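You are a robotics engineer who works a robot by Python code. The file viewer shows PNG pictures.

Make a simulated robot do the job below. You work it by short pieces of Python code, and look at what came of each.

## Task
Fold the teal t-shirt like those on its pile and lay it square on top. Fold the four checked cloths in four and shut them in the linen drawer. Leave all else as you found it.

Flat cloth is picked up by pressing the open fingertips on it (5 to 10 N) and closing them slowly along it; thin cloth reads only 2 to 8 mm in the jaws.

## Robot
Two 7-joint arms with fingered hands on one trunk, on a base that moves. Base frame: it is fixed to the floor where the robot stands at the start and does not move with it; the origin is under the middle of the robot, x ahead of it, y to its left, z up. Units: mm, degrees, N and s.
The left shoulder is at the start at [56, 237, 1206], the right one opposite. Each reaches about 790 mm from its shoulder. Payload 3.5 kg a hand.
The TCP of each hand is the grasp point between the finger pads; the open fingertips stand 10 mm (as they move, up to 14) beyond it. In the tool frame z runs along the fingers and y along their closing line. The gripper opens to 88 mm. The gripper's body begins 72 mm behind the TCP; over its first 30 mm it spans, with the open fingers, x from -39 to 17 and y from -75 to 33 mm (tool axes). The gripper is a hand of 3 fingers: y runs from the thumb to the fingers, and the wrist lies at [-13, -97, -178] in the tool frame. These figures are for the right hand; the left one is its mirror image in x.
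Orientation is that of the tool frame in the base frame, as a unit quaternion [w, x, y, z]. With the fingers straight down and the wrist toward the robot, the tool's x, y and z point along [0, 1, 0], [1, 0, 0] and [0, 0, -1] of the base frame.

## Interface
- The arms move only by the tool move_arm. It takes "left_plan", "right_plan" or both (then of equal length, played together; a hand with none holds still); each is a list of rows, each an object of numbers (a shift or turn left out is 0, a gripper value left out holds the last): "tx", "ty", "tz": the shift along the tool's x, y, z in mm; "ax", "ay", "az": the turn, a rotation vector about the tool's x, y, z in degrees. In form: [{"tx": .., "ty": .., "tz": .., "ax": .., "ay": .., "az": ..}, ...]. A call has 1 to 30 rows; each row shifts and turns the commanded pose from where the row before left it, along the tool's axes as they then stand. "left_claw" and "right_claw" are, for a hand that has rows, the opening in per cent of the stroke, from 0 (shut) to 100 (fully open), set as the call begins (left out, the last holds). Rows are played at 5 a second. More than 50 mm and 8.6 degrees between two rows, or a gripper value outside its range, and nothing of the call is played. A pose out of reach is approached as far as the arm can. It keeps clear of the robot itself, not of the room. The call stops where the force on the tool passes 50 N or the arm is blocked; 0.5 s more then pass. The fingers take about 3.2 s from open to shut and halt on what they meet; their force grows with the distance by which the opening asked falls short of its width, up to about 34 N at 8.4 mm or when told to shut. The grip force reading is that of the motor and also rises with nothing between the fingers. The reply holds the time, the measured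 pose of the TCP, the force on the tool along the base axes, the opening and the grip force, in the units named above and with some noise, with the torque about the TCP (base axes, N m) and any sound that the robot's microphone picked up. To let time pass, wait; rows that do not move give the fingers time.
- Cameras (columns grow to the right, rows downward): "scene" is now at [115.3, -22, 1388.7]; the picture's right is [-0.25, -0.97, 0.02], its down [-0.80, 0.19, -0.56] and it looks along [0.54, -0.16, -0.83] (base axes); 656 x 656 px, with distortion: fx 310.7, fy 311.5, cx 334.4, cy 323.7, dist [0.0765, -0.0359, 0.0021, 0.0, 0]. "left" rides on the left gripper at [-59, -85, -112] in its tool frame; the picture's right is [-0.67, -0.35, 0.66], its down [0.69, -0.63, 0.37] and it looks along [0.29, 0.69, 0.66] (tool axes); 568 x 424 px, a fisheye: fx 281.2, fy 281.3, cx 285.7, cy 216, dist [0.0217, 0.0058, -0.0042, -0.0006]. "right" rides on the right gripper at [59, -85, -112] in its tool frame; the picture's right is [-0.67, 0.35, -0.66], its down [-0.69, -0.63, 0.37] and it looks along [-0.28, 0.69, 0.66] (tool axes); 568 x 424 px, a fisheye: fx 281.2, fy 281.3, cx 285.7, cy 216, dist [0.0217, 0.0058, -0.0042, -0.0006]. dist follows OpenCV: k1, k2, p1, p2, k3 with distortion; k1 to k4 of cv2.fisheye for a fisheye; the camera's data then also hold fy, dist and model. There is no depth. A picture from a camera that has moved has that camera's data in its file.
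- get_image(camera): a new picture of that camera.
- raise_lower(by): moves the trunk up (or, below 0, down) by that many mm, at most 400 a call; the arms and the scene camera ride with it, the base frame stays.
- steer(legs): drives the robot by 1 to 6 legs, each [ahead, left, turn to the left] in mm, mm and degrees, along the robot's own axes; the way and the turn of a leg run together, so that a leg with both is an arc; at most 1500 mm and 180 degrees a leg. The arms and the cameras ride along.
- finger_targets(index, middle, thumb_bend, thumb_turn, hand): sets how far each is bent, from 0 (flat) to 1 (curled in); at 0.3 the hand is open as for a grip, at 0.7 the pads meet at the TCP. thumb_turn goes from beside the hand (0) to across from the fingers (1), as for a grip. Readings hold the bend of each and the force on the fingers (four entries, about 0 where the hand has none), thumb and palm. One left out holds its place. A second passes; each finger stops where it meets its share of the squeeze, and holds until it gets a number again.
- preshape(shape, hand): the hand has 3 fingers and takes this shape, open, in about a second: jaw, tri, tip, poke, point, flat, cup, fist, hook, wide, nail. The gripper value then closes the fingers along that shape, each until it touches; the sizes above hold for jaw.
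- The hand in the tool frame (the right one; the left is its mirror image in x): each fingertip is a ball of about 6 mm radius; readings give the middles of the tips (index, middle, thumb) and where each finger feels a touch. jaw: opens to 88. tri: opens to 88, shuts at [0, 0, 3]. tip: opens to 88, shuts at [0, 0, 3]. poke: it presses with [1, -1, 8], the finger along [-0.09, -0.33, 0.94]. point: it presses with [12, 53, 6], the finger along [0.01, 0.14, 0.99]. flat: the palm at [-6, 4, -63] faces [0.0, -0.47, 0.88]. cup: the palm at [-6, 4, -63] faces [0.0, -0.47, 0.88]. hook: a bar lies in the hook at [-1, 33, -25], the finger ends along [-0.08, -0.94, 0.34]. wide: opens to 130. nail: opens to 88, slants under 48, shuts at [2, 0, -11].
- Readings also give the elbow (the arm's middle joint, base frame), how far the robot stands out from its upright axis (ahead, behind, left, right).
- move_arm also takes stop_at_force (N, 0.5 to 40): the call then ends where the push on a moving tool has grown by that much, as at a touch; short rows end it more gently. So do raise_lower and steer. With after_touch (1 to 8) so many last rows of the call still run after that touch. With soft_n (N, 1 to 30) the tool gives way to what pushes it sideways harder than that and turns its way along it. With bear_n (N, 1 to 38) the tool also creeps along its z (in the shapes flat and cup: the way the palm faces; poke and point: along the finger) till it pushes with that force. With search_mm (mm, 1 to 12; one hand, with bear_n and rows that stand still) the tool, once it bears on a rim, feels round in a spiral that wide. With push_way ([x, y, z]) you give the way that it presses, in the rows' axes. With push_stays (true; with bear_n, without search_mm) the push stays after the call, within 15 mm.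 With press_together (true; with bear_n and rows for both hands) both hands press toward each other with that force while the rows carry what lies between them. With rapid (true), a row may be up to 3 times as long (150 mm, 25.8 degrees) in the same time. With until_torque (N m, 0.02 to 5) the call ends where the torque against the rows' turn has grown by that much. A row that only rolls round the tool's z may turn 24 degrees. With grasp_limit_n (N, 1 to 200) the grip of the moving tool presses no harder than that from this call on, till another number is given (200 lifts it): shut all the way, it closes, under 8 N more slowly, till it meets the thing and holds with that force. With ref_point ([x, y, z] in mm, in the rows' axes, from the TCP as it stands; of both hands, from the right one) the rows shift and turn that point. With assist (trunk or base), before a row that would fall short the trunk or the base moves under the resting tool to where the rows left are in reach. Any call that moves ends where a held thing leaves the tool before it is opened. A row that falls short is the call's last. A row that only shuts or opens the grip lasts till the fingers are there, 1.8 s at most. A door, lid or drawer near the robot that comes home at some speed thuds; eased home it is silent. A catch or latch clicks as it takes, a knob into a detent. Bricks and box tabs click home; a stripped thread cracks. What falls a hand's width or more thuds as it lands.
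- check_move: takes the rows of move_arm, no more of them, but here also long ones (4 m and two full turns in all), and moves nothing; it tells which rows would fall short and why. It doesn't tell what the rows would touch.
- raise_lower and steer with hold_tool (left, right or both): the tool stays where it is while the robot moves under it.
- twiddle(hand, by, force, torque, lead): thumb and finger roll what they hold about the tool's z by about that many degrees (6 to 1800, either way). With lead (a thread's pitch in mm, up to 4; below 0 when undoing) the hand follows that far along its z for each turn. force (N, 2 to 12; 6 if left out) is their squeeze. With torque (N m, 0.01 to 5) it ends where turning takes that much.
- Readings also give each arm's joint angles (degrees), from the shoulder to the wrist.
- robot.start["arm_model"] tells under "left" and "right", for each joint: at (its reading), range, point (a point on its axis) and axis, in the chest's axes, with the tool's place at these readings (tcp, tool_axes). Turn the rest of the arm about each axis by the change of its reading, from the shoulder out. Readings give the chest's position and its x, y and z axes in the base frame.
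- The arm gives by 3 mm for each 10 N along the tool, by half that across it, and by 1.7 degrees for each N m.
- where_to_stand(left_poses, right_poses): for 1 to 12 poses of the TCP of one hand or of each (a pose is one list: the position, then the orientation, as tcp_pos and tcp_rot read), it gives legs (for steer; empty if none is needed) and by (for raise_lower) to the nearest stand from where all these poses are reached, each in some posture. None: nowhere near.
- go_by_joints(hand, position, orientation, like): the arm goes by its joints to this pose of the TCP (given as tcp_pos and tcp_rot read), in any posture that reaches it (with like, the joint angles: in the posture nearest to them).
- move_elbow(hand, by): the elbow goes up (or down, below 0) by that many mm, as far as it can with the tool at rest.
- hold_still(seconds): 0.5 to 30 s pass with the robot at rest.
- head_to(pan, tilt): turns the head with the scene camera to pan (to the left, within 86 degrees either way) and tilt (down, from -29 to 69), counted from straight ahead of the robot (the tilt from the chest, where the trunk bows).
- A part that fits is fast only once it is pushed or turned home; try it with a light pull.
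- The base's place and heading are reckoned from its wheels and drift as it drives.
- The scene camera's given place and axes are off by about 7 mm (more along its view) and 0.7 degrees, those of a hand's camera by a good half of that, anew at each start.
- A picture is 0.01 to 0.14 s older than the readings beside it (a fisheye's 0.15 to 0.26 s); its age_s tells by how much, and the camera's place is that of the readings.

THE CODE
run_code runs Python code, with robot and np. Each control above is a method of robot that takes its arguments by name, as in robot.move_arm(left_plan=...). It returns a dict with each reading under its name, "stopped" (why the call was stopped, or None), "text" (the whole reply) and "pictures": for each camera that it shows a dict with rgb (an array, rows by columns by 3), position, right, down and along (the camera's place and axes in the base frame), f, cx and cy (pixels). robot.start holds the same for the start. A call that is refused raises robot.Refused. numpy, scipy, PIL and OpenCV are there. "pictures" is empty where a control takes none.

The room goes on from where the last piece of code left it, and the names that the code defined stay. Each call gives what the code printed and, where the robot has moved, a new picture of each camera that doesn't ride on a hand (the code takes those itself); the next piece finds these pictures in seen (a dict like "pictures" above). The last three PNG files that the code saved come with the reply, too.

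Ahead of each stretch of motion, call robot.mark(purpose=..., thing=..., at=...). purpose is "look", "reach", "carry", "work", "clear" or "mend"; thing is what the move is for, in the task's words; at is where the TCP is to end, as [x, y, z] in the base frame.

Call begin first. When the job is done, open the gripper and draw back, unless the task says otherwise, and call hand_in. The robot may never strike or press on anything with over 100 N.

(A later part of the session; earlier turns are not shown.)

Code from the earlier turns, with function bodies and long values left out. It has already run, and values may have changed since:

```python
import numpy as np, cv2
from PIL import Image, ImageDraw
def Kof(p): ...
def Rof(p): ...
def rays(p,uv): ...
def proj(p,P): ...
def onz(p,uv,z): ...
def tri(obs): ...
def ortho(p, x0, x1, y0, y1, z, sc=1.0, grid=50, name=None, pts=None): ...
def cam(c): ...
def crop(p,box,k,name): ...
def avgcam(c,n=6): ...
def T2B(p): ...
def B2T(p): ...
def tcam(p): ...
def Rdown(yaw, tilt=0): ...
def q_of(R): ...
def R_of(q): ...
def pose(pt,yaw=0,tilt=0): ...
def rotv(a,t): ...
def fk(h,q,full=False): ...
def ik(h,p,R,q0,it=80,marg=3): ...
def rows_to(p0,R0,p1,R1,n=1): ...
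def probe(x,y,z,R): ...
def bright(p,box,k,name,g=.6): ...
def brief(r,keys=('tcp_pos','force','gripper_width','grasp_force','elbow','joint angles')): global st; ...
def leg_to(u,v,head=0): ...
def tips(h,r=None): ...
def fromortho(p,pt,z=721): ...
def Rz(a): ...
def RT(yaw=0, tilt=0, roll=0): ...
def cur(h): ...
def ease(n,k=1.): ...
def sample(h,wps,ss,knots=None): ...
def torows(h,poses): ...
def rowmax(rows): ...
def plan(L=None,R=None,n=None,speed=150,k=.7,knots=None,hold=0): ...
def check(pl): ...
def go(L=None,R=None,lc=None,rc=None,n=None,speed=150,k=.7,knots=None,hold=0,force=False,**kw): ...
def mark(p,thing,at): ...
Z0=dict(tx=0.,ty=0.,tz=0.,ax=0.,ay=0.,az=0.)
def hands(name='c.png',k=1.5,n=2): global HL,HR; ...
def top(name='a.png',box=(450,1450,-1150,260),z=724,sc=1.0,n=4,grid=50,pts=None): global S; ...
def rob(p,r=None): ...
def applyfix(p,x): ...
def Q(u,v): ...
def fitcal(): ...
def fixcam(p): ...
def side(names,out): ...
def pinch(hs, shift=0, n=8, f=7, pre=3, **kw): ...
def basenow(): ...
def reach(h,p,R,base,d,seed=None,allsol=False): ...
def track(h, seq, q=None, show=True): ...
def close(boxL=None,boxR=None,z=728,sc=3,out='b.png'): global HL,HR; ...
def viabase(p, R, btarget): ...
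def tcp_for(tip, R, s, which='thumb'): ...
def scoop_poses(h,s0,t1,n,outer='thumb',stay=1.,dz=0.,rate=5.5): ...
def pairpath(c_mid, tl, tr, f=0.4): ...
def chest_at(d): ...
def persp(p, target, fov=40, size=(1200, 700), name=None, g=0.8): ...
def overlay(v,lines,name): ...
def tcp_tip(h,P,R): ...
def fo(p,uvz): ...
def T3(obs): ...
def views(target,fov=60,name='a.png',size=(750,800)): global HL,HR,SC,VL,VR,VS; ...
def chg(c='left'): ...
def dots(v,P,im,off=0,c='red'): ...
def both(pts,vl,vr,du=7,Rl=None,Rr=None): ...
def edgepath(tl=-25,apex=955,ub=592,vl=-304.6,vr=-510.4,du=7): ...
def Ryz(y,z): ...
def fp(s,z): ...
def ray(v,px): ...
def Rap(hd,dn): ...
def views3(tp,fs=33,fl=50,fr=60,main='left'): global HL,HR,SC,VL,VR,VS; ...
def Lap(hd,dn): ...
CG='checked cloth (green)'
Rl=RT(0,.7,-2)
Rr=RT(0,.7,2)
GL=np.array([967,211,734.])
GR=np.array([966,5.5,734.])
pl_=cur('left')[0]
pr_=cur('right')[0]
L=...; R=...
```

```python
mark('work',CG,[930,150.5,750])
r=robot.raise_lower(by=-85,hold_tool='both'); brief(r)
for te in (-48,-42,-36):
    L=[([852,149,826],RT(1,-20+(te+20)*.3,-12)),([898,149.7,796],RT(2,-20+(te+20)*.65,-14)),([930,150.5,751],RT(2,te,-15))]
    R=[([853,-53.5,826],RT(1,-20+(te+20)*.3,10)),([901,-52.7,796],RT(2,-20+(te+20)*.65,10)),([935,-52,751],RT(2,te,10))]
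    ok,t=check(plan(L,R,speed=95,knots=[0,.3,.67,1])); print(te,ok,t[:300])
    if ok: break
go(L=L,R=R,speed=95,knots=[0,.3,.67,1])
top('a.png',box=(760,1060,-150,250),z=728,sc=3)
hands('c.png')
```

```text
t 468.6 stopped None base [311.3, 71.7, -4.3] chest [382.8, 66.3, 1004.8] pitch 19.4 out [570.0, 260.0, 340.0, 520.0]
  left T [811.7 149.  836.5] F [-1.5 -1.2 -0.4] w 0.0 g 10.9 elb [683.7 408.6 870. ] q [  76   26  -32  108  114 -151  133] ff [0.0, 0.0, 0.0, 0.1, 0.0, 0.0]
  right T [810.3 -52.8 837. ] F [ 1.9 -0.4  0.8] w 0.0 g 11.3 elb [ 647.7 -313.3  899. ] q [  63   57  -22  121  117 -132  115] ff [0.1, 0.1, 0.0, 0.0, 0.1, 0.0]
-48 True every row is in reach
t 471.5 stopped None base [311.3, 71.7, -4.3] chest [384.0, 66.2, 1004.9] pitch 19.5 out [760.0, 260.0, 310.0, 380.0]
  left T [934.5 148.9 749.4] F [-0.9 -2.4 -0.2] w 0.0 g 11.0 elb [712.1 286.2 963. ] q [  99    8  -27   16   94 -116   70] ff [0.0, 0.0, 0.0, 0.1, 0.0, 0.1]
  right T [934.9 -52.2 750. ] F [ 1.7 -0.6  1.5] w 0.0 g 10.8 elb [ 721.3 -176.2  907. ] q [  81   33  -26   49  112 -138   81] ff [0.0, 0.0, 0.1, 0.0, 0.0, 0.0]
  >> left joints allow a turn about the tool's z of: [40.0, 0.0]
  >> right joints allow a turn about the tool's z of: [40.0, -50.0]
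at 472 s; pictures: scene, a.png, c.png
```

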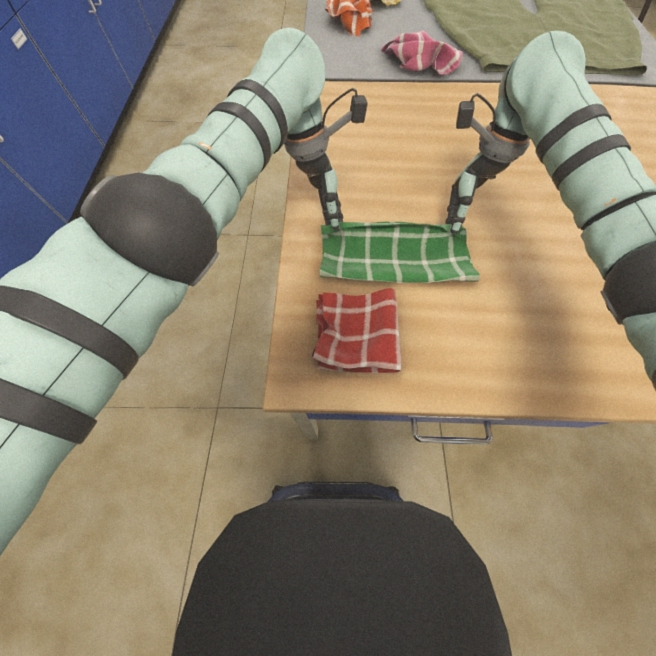

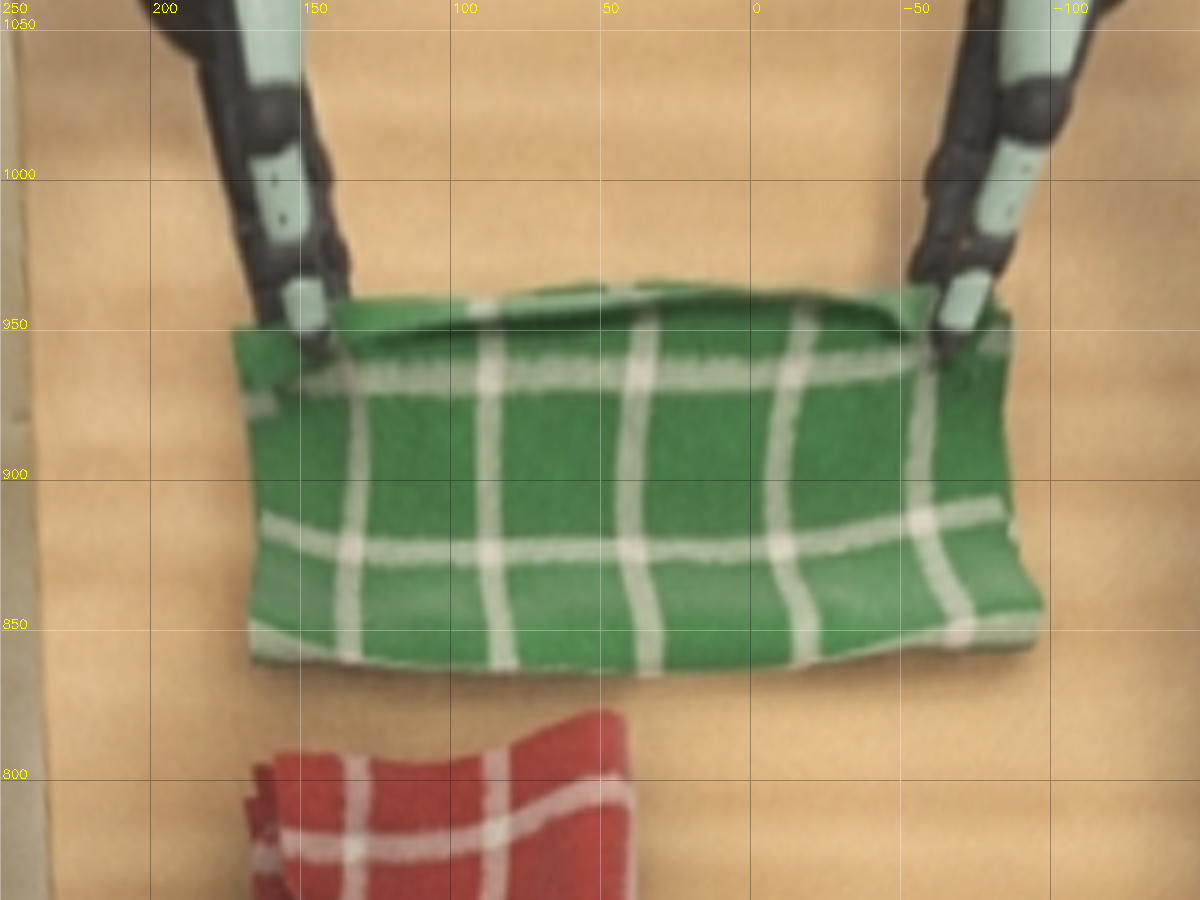

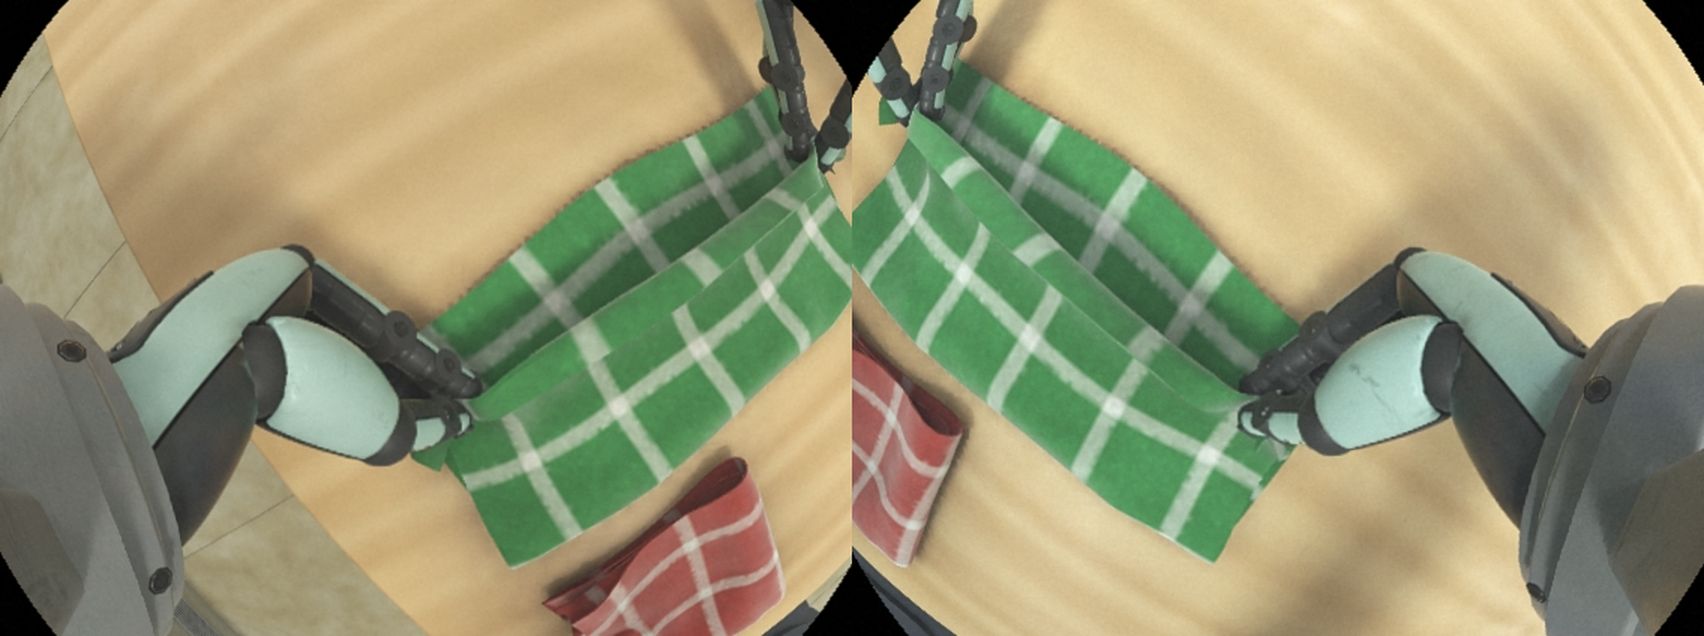

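```python
eu=np.array([1,.035,0])
pl_=np.array([933,153,0]); pr_=np.array([937,-49,0])
pts=[(1,749,-42),(12,745,-22),(48,743,-6),(68,768,-2)]
L=[(pl_+eu*s+[0,-dv,z],RT(2,t,-10)) for (s,z,t),dv in zip(pts,(0,0,3,3))]; R=[(pr_+eu*s+[0,dv,z],RT(2,t,8)) for (s,z,t),dv in zip(pts,(0,0,2,2))]
mark('clear',CG,L[-1][0])
go(L=L,R=R,lc=28,rc=28,n=13,k=.3,knots=[0,.25,.5,.8,1])
top('a.png',box=(760,1060,-150,250),z=728,sc=3)
hands('c.png')
```

```text
t 475.2 stopped None base [311.3, 71.7, -4.3] chest [383.7, 66.4, 1004.8] pitch 19.5 out [750.0, 260.0, 320.0, 430.0]
  left T [996.9 154.2 768.2] F [-0.7 -0.5 -1. ] w 24.2 g 0.1 elb [690.8 376.3 874. ] q [ 79  21 -35  72  58 -94  78] ff [0.0, 0.1, 0.1, 0.1, 0.1, 0.0]
  right T [1005.5  -43.7  768.1] F [ 0.2 -0.9  0.7] w 25.4 g 0.1 elb [ 680.6 -221.6  850. ] q [ 66  36 -20  83  66 -97  64] ff [0.0, 0.0, 0.1, 0.0, 0.0, 0.1]
  >> left joints allow a turn about the tool's z of: [80.0, -60.0]
  >> right joints allow a turn about the tool's z of: [90.0, -80.0]
at 475 s; pictures: scene, a.png, c.png
```

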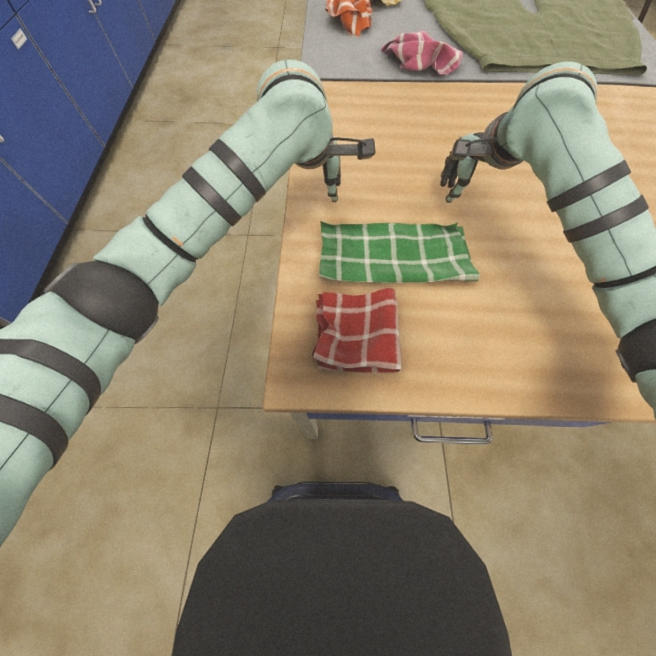

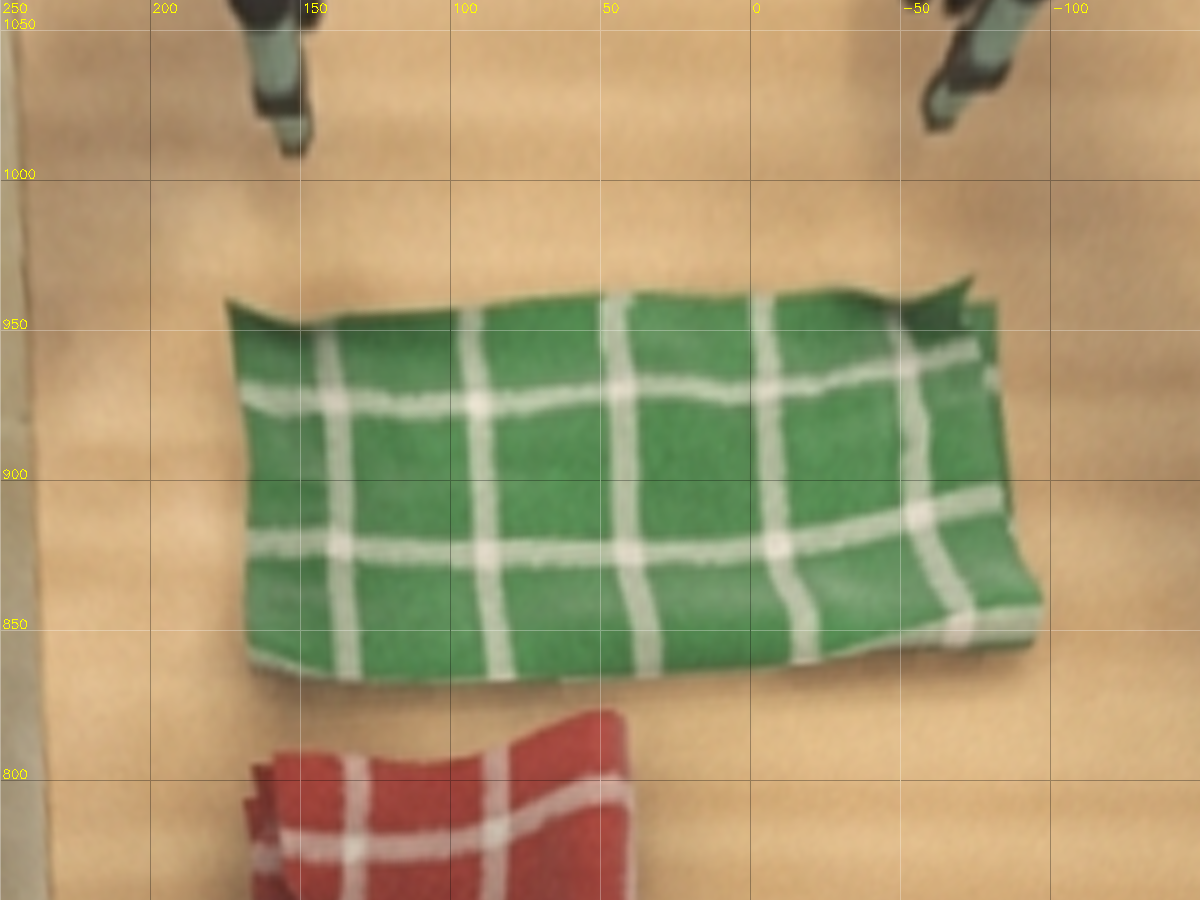

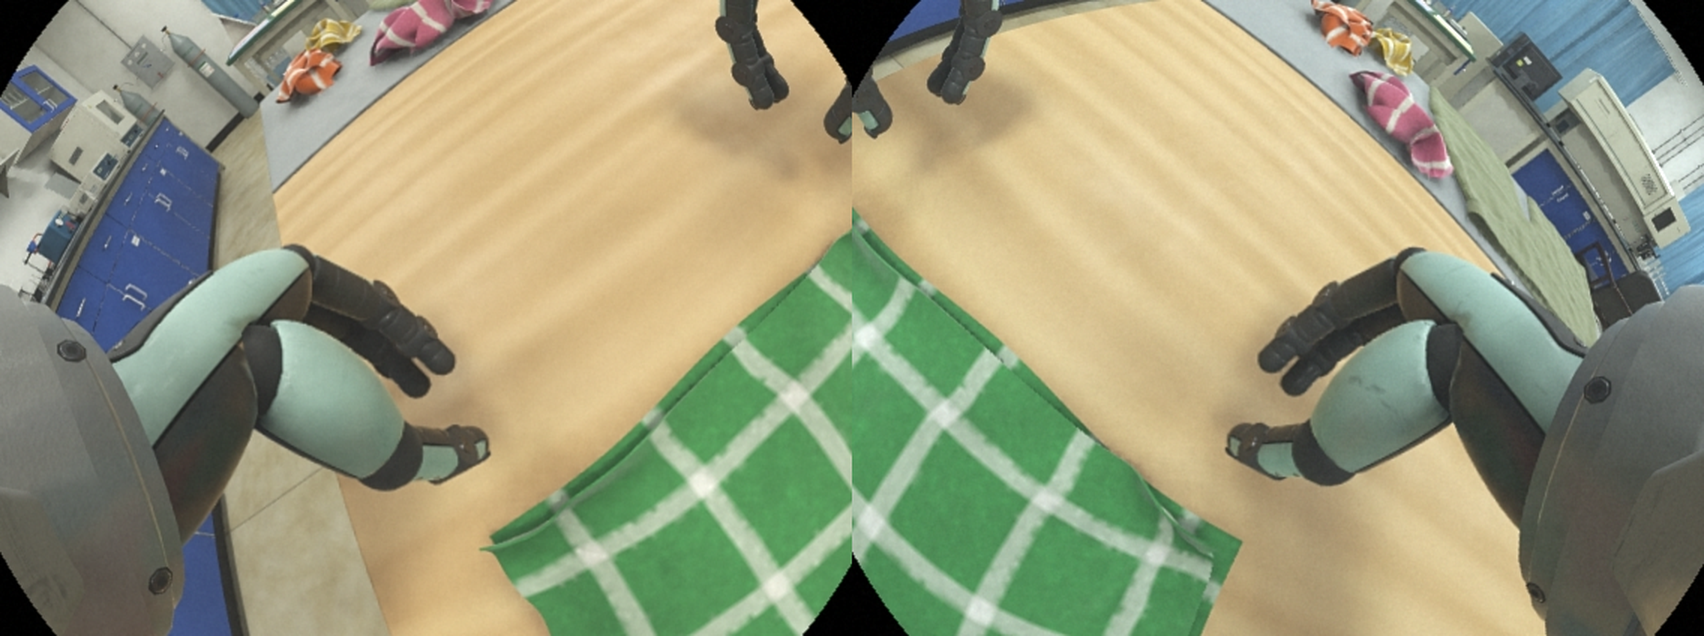

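```python
yw=92; e=np.array([np.cos(np.radians(yw)),np.sin(np.radians(yw)),0]); Rr=RT(yw,.3,-1); s=12+.88*39
Em=np.array([895,-86,0]); G=Em+e*(s/2-7.5)+[0,0,734.5]; print(G)
Rw=[([965,-60,795],RT(42,0,3)),(G+[4,0,34],RT(yw-4,.3,-1)),(G,Rr)]
Lw=[([975,215,800],RT(2,-2,-10)),([910,330,825],RT(0,-2,-12)),([850,410,830],RT(0,-2,-14))]
mark('reach',CG,G)
go(L=Lw,R=Rw,rc=39,lc=42,n=15)
print(B2T(tips('right')))
close(boxR=(815,985,-145,25),z=727,sc=4)
```

```text
[894.5 -70.3 734.5]
t 480.2 stopped None base [311.3, 71.7, -4.3] chest [383.1, 67.2, 1004.5] pitch 19.5 out [650.0, 260.0, 550.0, 470.0]
  left T [848.9 409.2 829.7] F [ 0.1  0.4 -0.3] w 36.0 g 0.1 elb [539.4 596.2 866. ] q [  44   60   -3  116   92 -103   72] ff [0.0, 0.0, 0.1, 0.0, 0.1, 0.0]
  right T [894.3 -70.1 733.8] F [ 2.  -1.1 -0.4] w 32.2 g 0.1 elb [ 644.6 -264.4  832. ] q [  57   42  -13   83  118 -113  -23] ff [0.0, 0.1, 0.0, 0.1, 0.0, 0.1]
  >> left joints allow a turn about the tool's z of: [110.0, -70.0]
  >> right joints allow a turn about the tool's z of: [190.0, -80.0]
[[888.3 -47.5 729.6]
 [902.7 -47.  730.7]
 [895.1 -94.  730.1]]
at 480 s; pictures: scene, b.png
```

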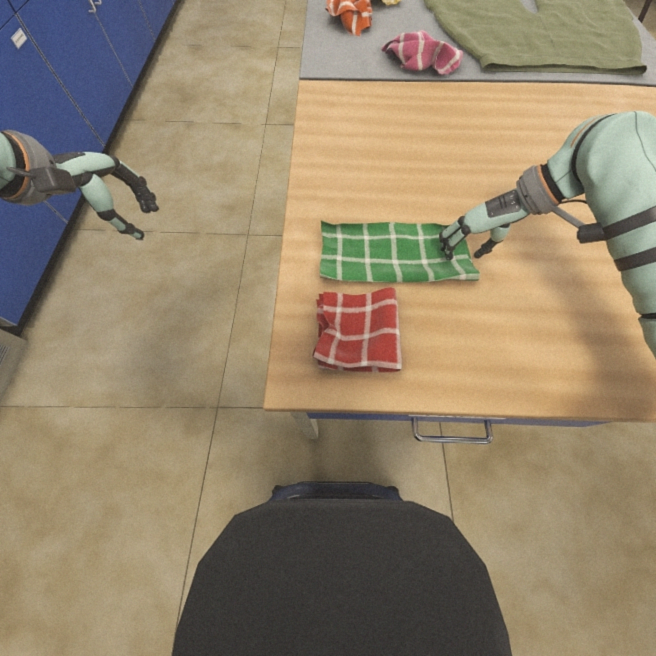

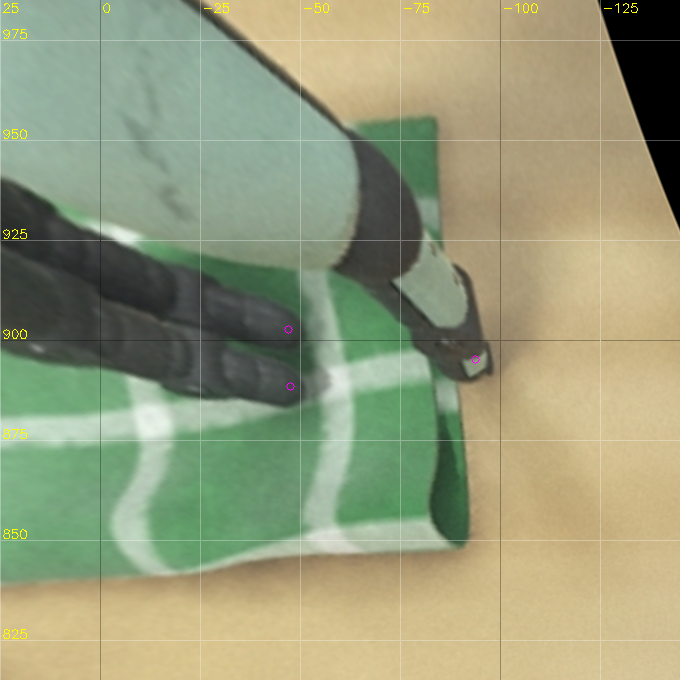

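```python
mark('work',CG,G)
r=robot.move_arm(right_plan=[dict(Z0,ty=-2.)]*2+[Z0]*2,bear_n=9); brief(r)
r=robot.move_arm(right_plan=[dict(Z0,ty=-15/8)]*8+[Z0],right_claw=0,bear_n=9,grasp_limit_n=13); brief(r)
p0=cur('right')[0]
go(R=[(p0+e*3+[0,0,18],RT(yw,-1,-3)),(p0+e*22+[0,0,52],RT(yw,-5,-5))],speed=90)
HR=avgcam('right',3)
tp=cur('right')[0]+[0,0,-15]
VR=persp(HR,tp,70,(800,700),'b.png',1)
top('a.png',box=(760,1040,-170,230),z=728,sc=2.5)
```

```text
t 481.2 stopped None base [311.3, 71.7, -4.3] chest [381.9, 68.1, 1004.8] pitch 19.4 out [650.0, 260.0, 550.0, 460.0]
  left T [848.9 409.7 829. ] F [-1.4 -0.2 -0.6] w 36.0 g 0.0 elb [539.6 595.3 865. ] q [  44   60   -3  115   92 -103   72] ff [0.0, 0.1, 0.1, 0.0, 0.0, 0.0]
  right T [894.6 -72.9 730.5] F [1.2 1.6 9.5] w 33.8 g 0.1 elb [ 643.6 -264.5  830. ] q [  56   42  -12   82  118 -113  -24] ff [0.0, 0.0, 0.0, 0.0, 0.0, 0.0]
  >> left_mean force: [-0.67, 0.49, -0.64]
  >> right_mean force: [1.88, 1.26, 8.69]
  >> right joints allow a turn about the tool's z of: [200.0, -90.0]
t 483.5 stopped None base [311.3, 71.7, -4.3] chest [382.0, 67.9, 1004.7] pitch 19.4 out [650.0, 260.0, 550.0, 470.0]
  left T [848.9 409.3 829.5] F [-0.7  0.1 -1.1] w 36.0 g 0.0 elb [539.6 595.3 866. ] q [  44   60   -3  116   92 -103   72] ff [0.1, 0.0, 0.0, 0.0, 0.0, 0.1]
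  right T [895.  -89.1 730.9] F [0.8 1.1 8.7] w 0.0 g 13.3 elb [ 640.5 -271.9  833. ] q [  56   43  -12   82  119 -114  -25] ff [0.1, 0.0, 0.0, 0.0, 0.0, 0.1]
  >> right joints allow a turn about the tool's z of: [210.0, -200.0]
t 484.9 stopped None base [311.3, 71.7, -4.3] chest [383.1, 67.2, 1004.5] pitch 19.5 out [640.0, 260.0, 550.0, 480.0]
  left T [849.4 408.9 829.4] F [-0.8  0.  -1.4] w 36.0 g 0.1 elb [539.6 595.3 866. ] q [  44   60   -3  116   92 -103   72] ff [0.1, 0.0, 0.1, 0.0, 0.0, 0.1]
  right T [894.6 -68.2 779.3] F [ 1.9 -0.7 -1.2] w 0.0 g 12.8 elb [ 656.1 -276.   859. ] q [  61   46  -16   90  119 -115  -16] ff [0.0, 0.0, 0.1, 0.0, 0.0, 0.0]
  >> right joints allow a turn about the tool's z of: [180.0, -70.0]
at 485 s; pictures: scene, b.png, a.png
```

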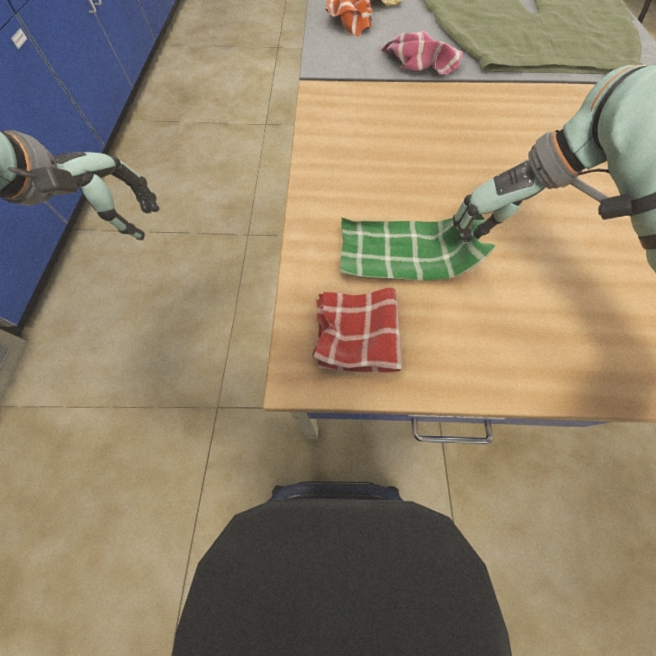

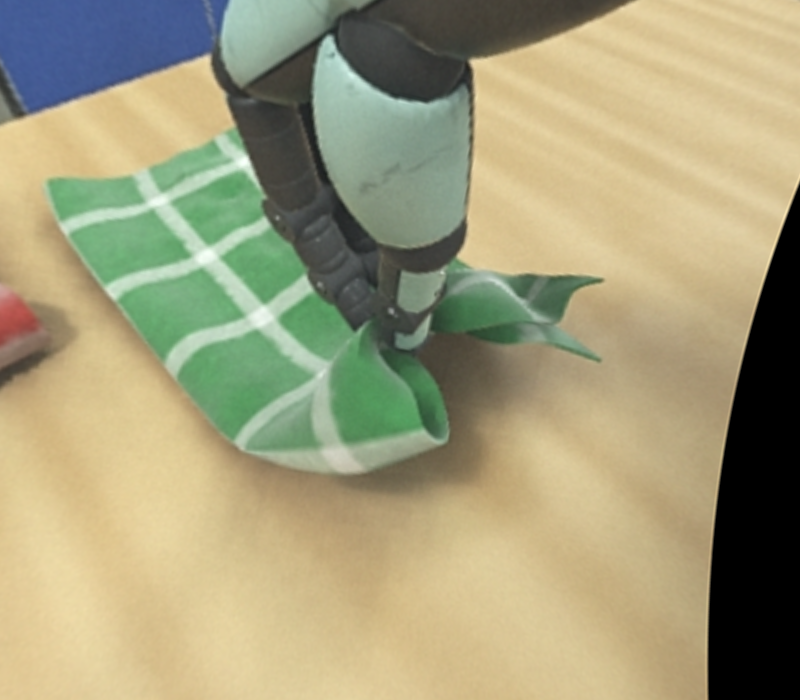

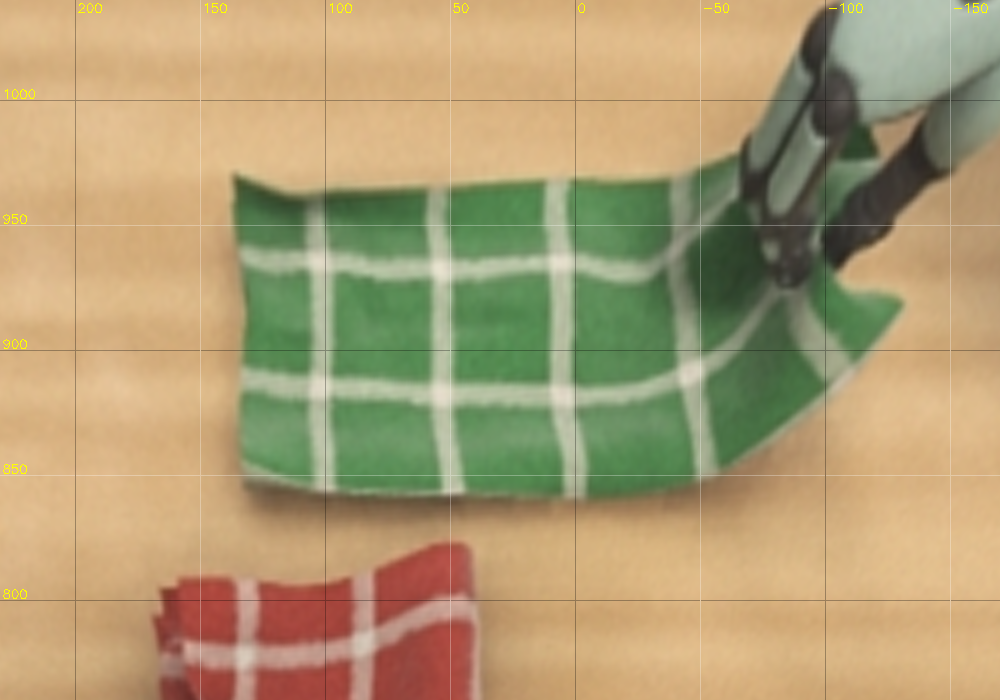

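```python
yw=90; e=np.array([0,1.,0]); M=np.array([893,5,0])
Rw=[(fp(-38,814),RT(yw+1,-12,-5)),(fp(6,822),RT(yw,-23,-5)),(fp(58,800),RT(yw-2,-36,-6)),(fp(104,751),RT(yw-5,-50,-8))]
ok,t=check(plan(None,Rw,speed=100)); print(ok,t)
mark('work',CG,Rw[-1][0])
go(R=Rw,speed=100)
top('a.png',box=(780,1060,-90,230),z=730,sc=3.0)
HR=avgcam('right',3); tp=cur('right')[0]+[-10,-15,-10]
VR=persp(HR,tp,65,(900,800),'b.png',1)
```

```text
True every row is in reach
t 487.9 stopped None base [311.3, 71.7, -4.3] chest [383.1, 68.3, 1005.1] pitch 19.4 out [650.0, 260.0, 550.0, 300.0]
  left T [849.3 409.4 829.1] F [-0.5 -0.4 -1.2] w 36.0 g 0.1 elb [539.6 595.3 866. ] q [  44   60   -3  116   92 -103   72] ff [0.0, 0.1, 0.0, 0.1, 0.0, 0.0]
  right T [892.2 110.  750.1] F [ 0.7 -2.8 -1.2] w 0.0 g 12.7 elb [727.8 -58.5 929. ] q [  94   15  -58   60  104 -131   18] ff [0.0, 0.0, 0.0, 0.0, 0.1, 0.0]
  >> right joints allow a turn about the tool's z of: [120.0, -30.0]
at 488 s; pictures: scene, a.png, b.png
```

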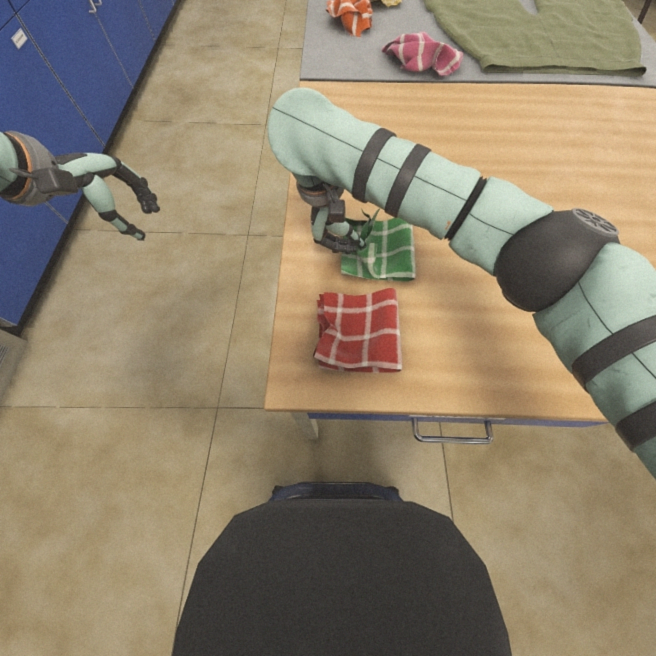

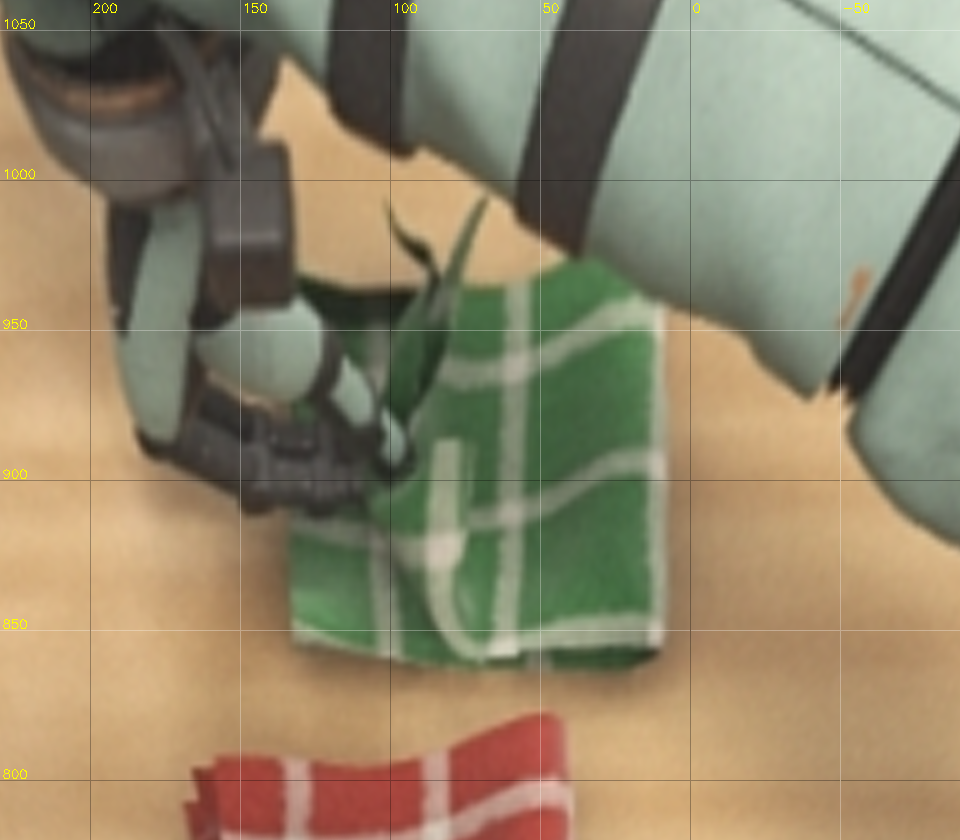

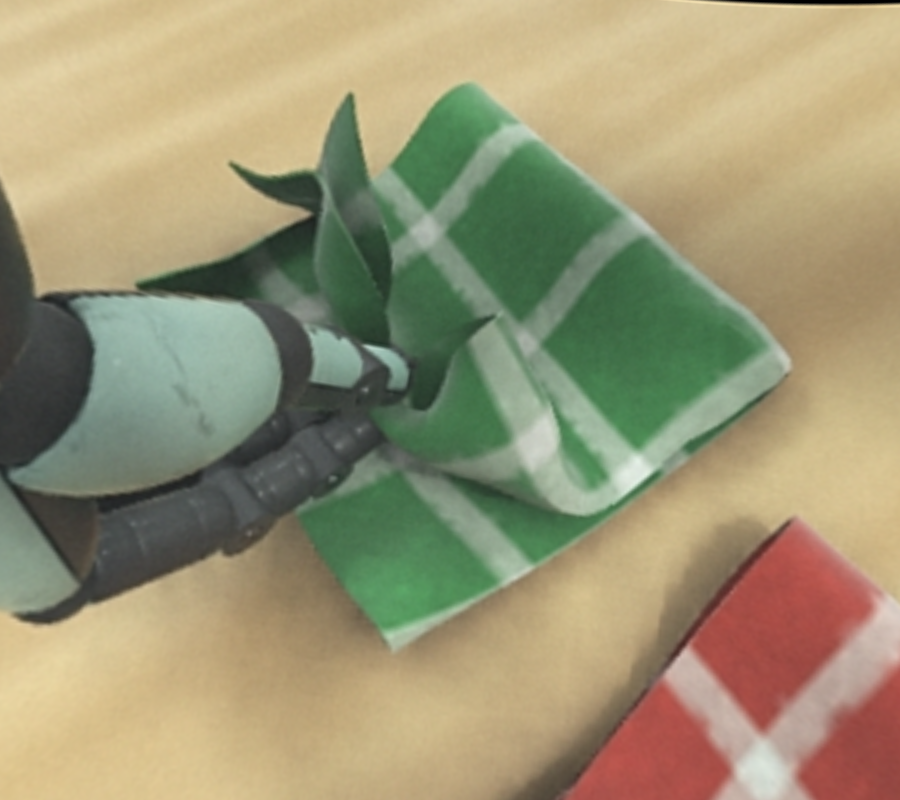

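```python
mark('clear',CG,fp(107,754))
go(R=[(fp(107,754),RT(yw-5,-40,-8))],rc=32,n=5,k=.3)
HR=avgcam('right',3); tp=cur('right')[0]+[-10,-15,-10]
VR=persp(HR,tp,65,(900,800),'b.png',1)
top('a.png',box=(780,1060,-90,230),z=730,sc=3.0)
print(B2T(tips('right')))
```

```text
t 489.3 stopped None base [311.3, 71.7, -4.3] chest [383.2, 68.3, 1005.1] pitch 19.4 out [640.0, 260.0, 550.0, 300.0]
  left T [849.4 409.5 829. ] F [-0.6 -0.4 -1.2] w 36.0 g 0.1 elb [539.6 595.3 866. ] q [  44   60   -3  116   92 -103   72] ff [0.1, 0.0, 0.1, 0.1, 0.0, 0.0]
  right T [893.2 111.9 753.9] F [ 0.6 -2.1 -0.4] w 28.8 g 0.0 elb [729.7 -89.5 920. ] q [  90   20  -53   68  102 -124   16] ff [0.1, 0.0, 0.1, 0.1, 0.0, 0.1]
  >> right joints allow a turn about the tool's z of: [130.0, -40.0]
[[889.7 124.4 737.3]
 [903.7 125.6 740.6]
 [892.3  94.2 766.6]]
at 489 s; pictures: scene, b.png, a.png
```

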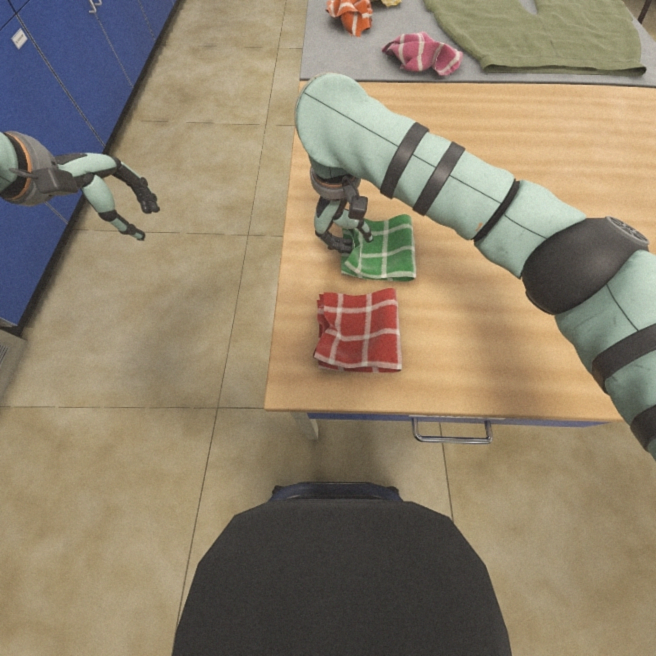

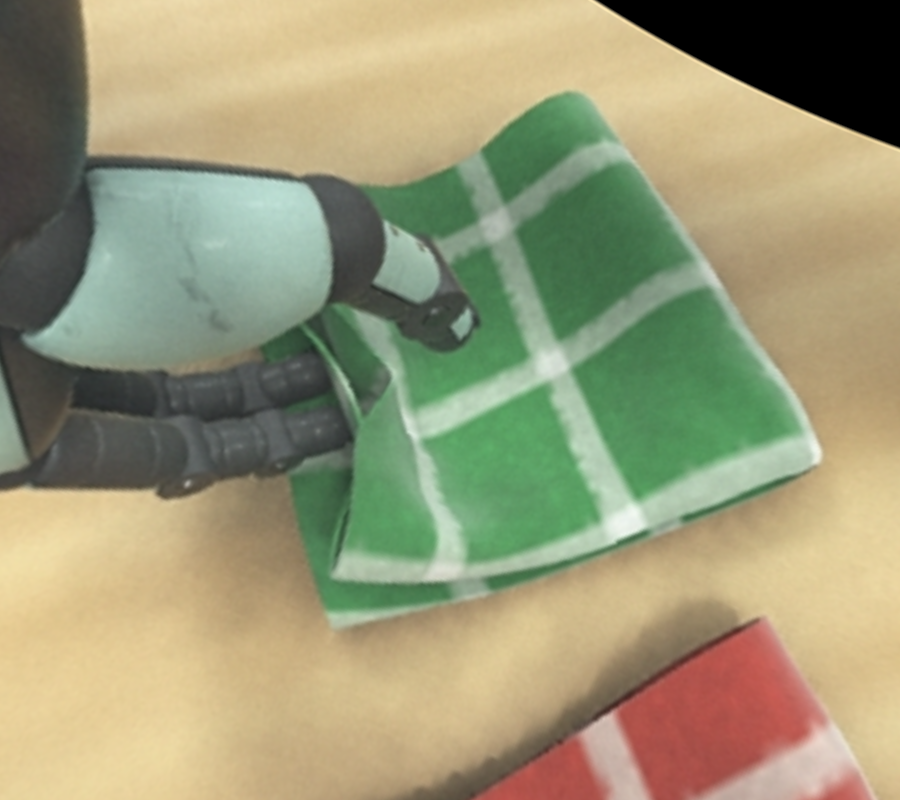

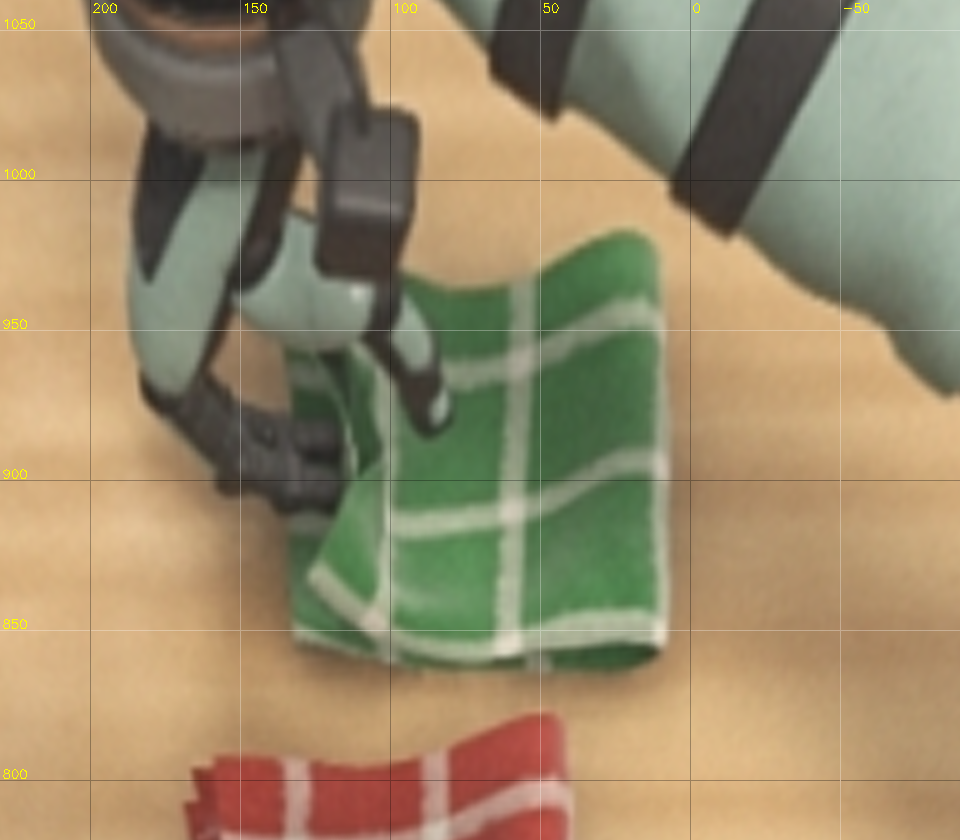

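```python
Rw=[(fp(120,748),RT(yw-3,-22,-7)),(fp(152,745),RT(yw,-6,-5)),(fp(168,765),RT(yw,0,-5)),(fp(150,815)+[-30,0,0],RT(yw-20,0,-2))]
mark('clear',CG,Rw[-1][0])
go(R=Rw,speed=90,k=.5)
top('a.png',box=(540,1060,-340,260),z=730,sc=2.0)
SC=fixcam(avgcam('scene',6)); SCa=SC
VS=persp(SC,[610,-50,630],30,(1200,700),'b.png',.8); VSa=VS
```

```text
t 492.2 stopped None base [311.3, 71.7, -4.3] chest [383.2, 67.9, 1004.2] pitch 19.5 out [620.0, 260.0, 550.0, 360.0]
  left T [849.3 409.7 829. ] F [-1.7 -0.9 -0.3] w 36.0 g 0.1 elb [539.6 595.3 866. ] q [  44   60   -3  116   92 -103   72] ff [0.1, 0.0, 0.1, 0.0, 0.0, 0.0]
  right T [862.  154.4 815.5] F [1.7 0.2 0.9] w 28.8 g 0.0 elb [ 706.9 -165.9  868. ] q [ 75  29 -34  98  91 -99  26] ff [0.0, 0.0, 0.0, 0.1, 0.0, 0.0]
  >> right joints allow a turn about the tool's z of: [100.0, -100.0]
at 492 s; pictures: scene, a.png, b.png
```

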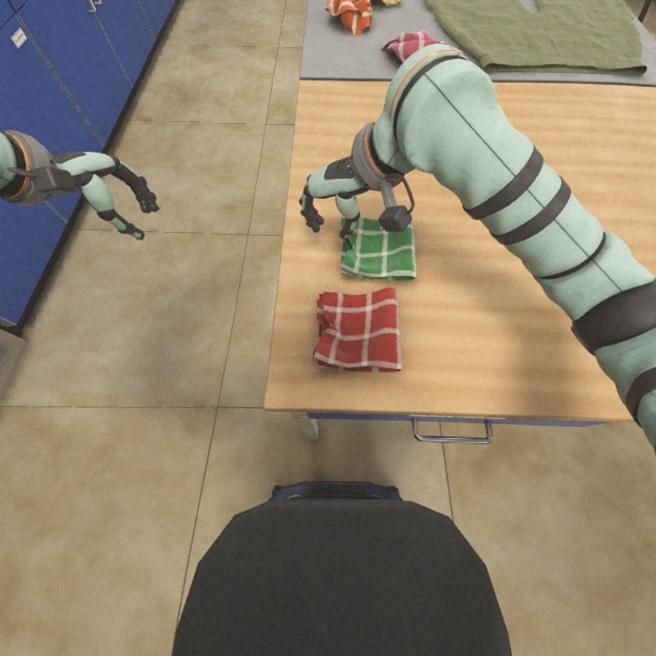

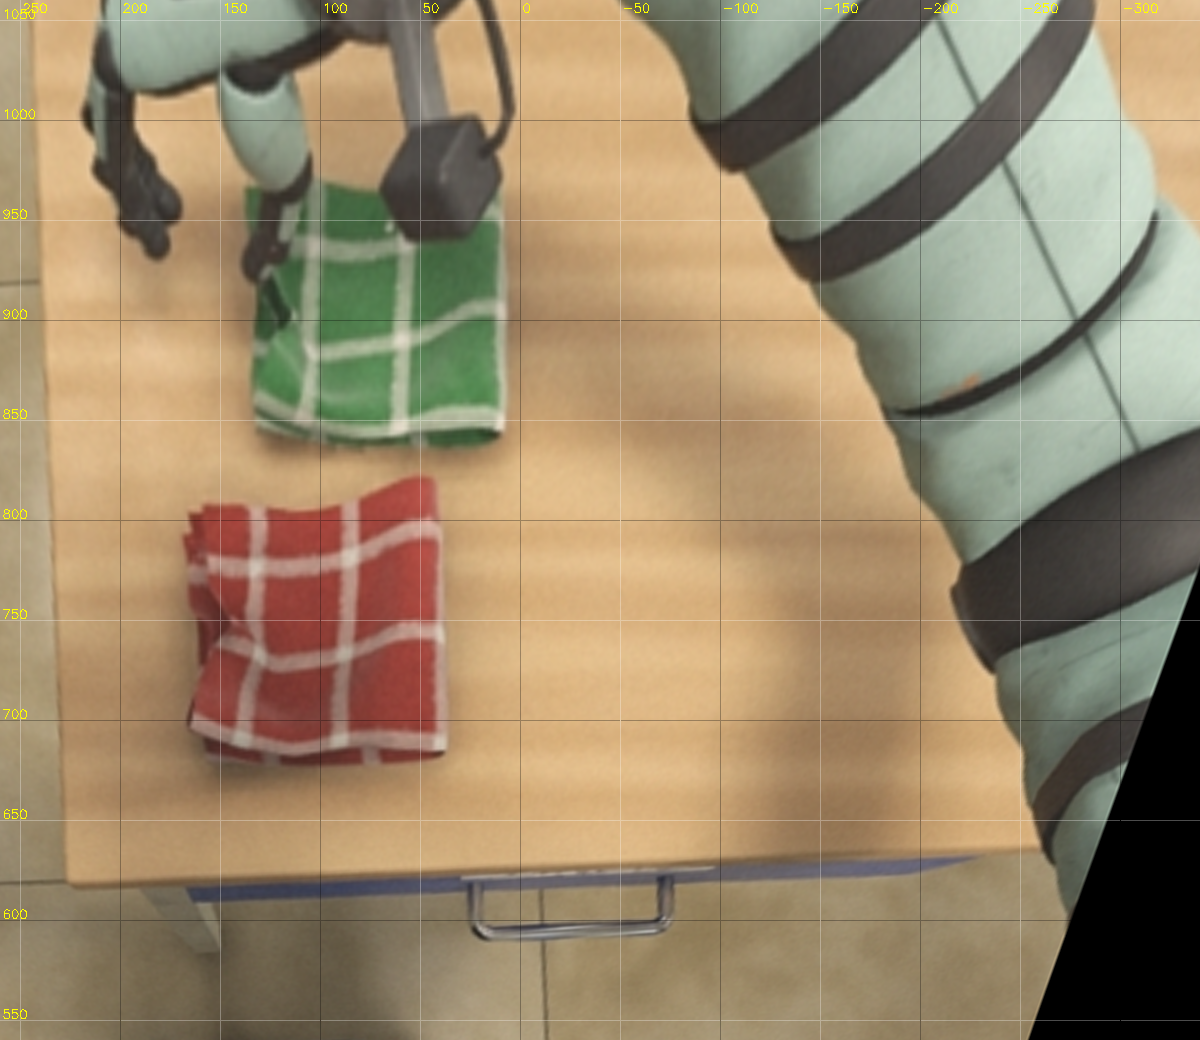

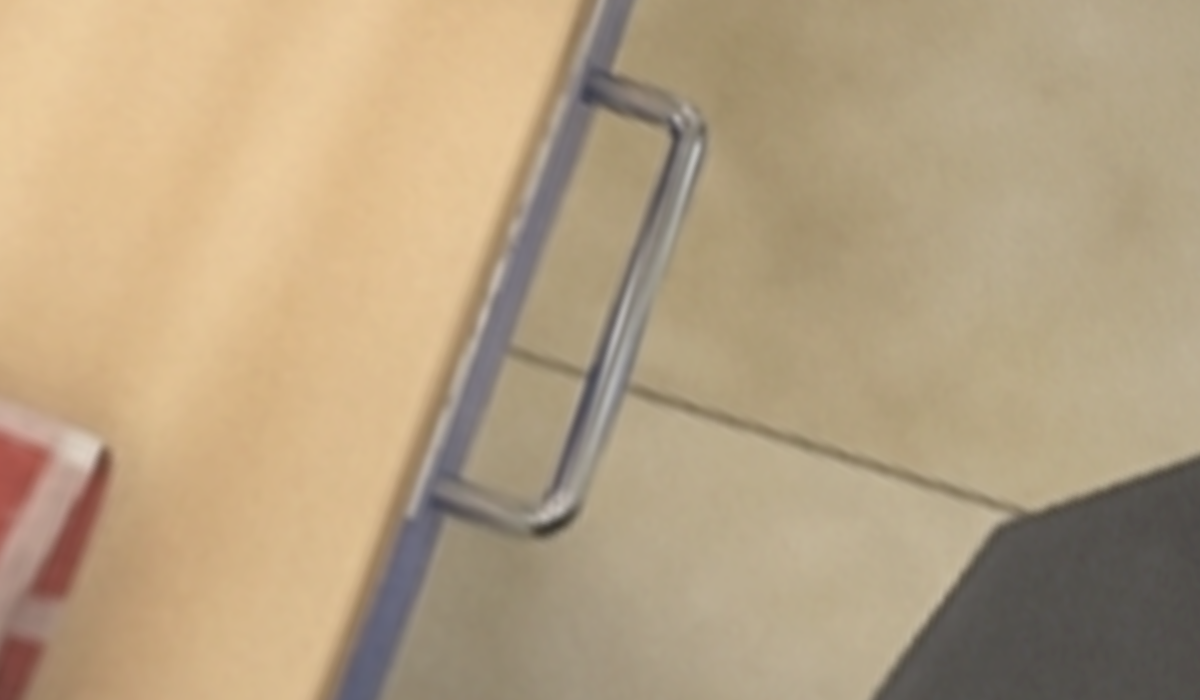

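```python
S=avgcam('scene',3)
Image.fromarray(S['rgb']).resize((1312,1312),Image.LANCZOS).save('s0.png')
top('a.png',box=(450,1100,-900,350),z=724,sc=1.2)
hands('c.png')
```

```text
at 492 s; pictures: s0.png, a.png, c.png
```

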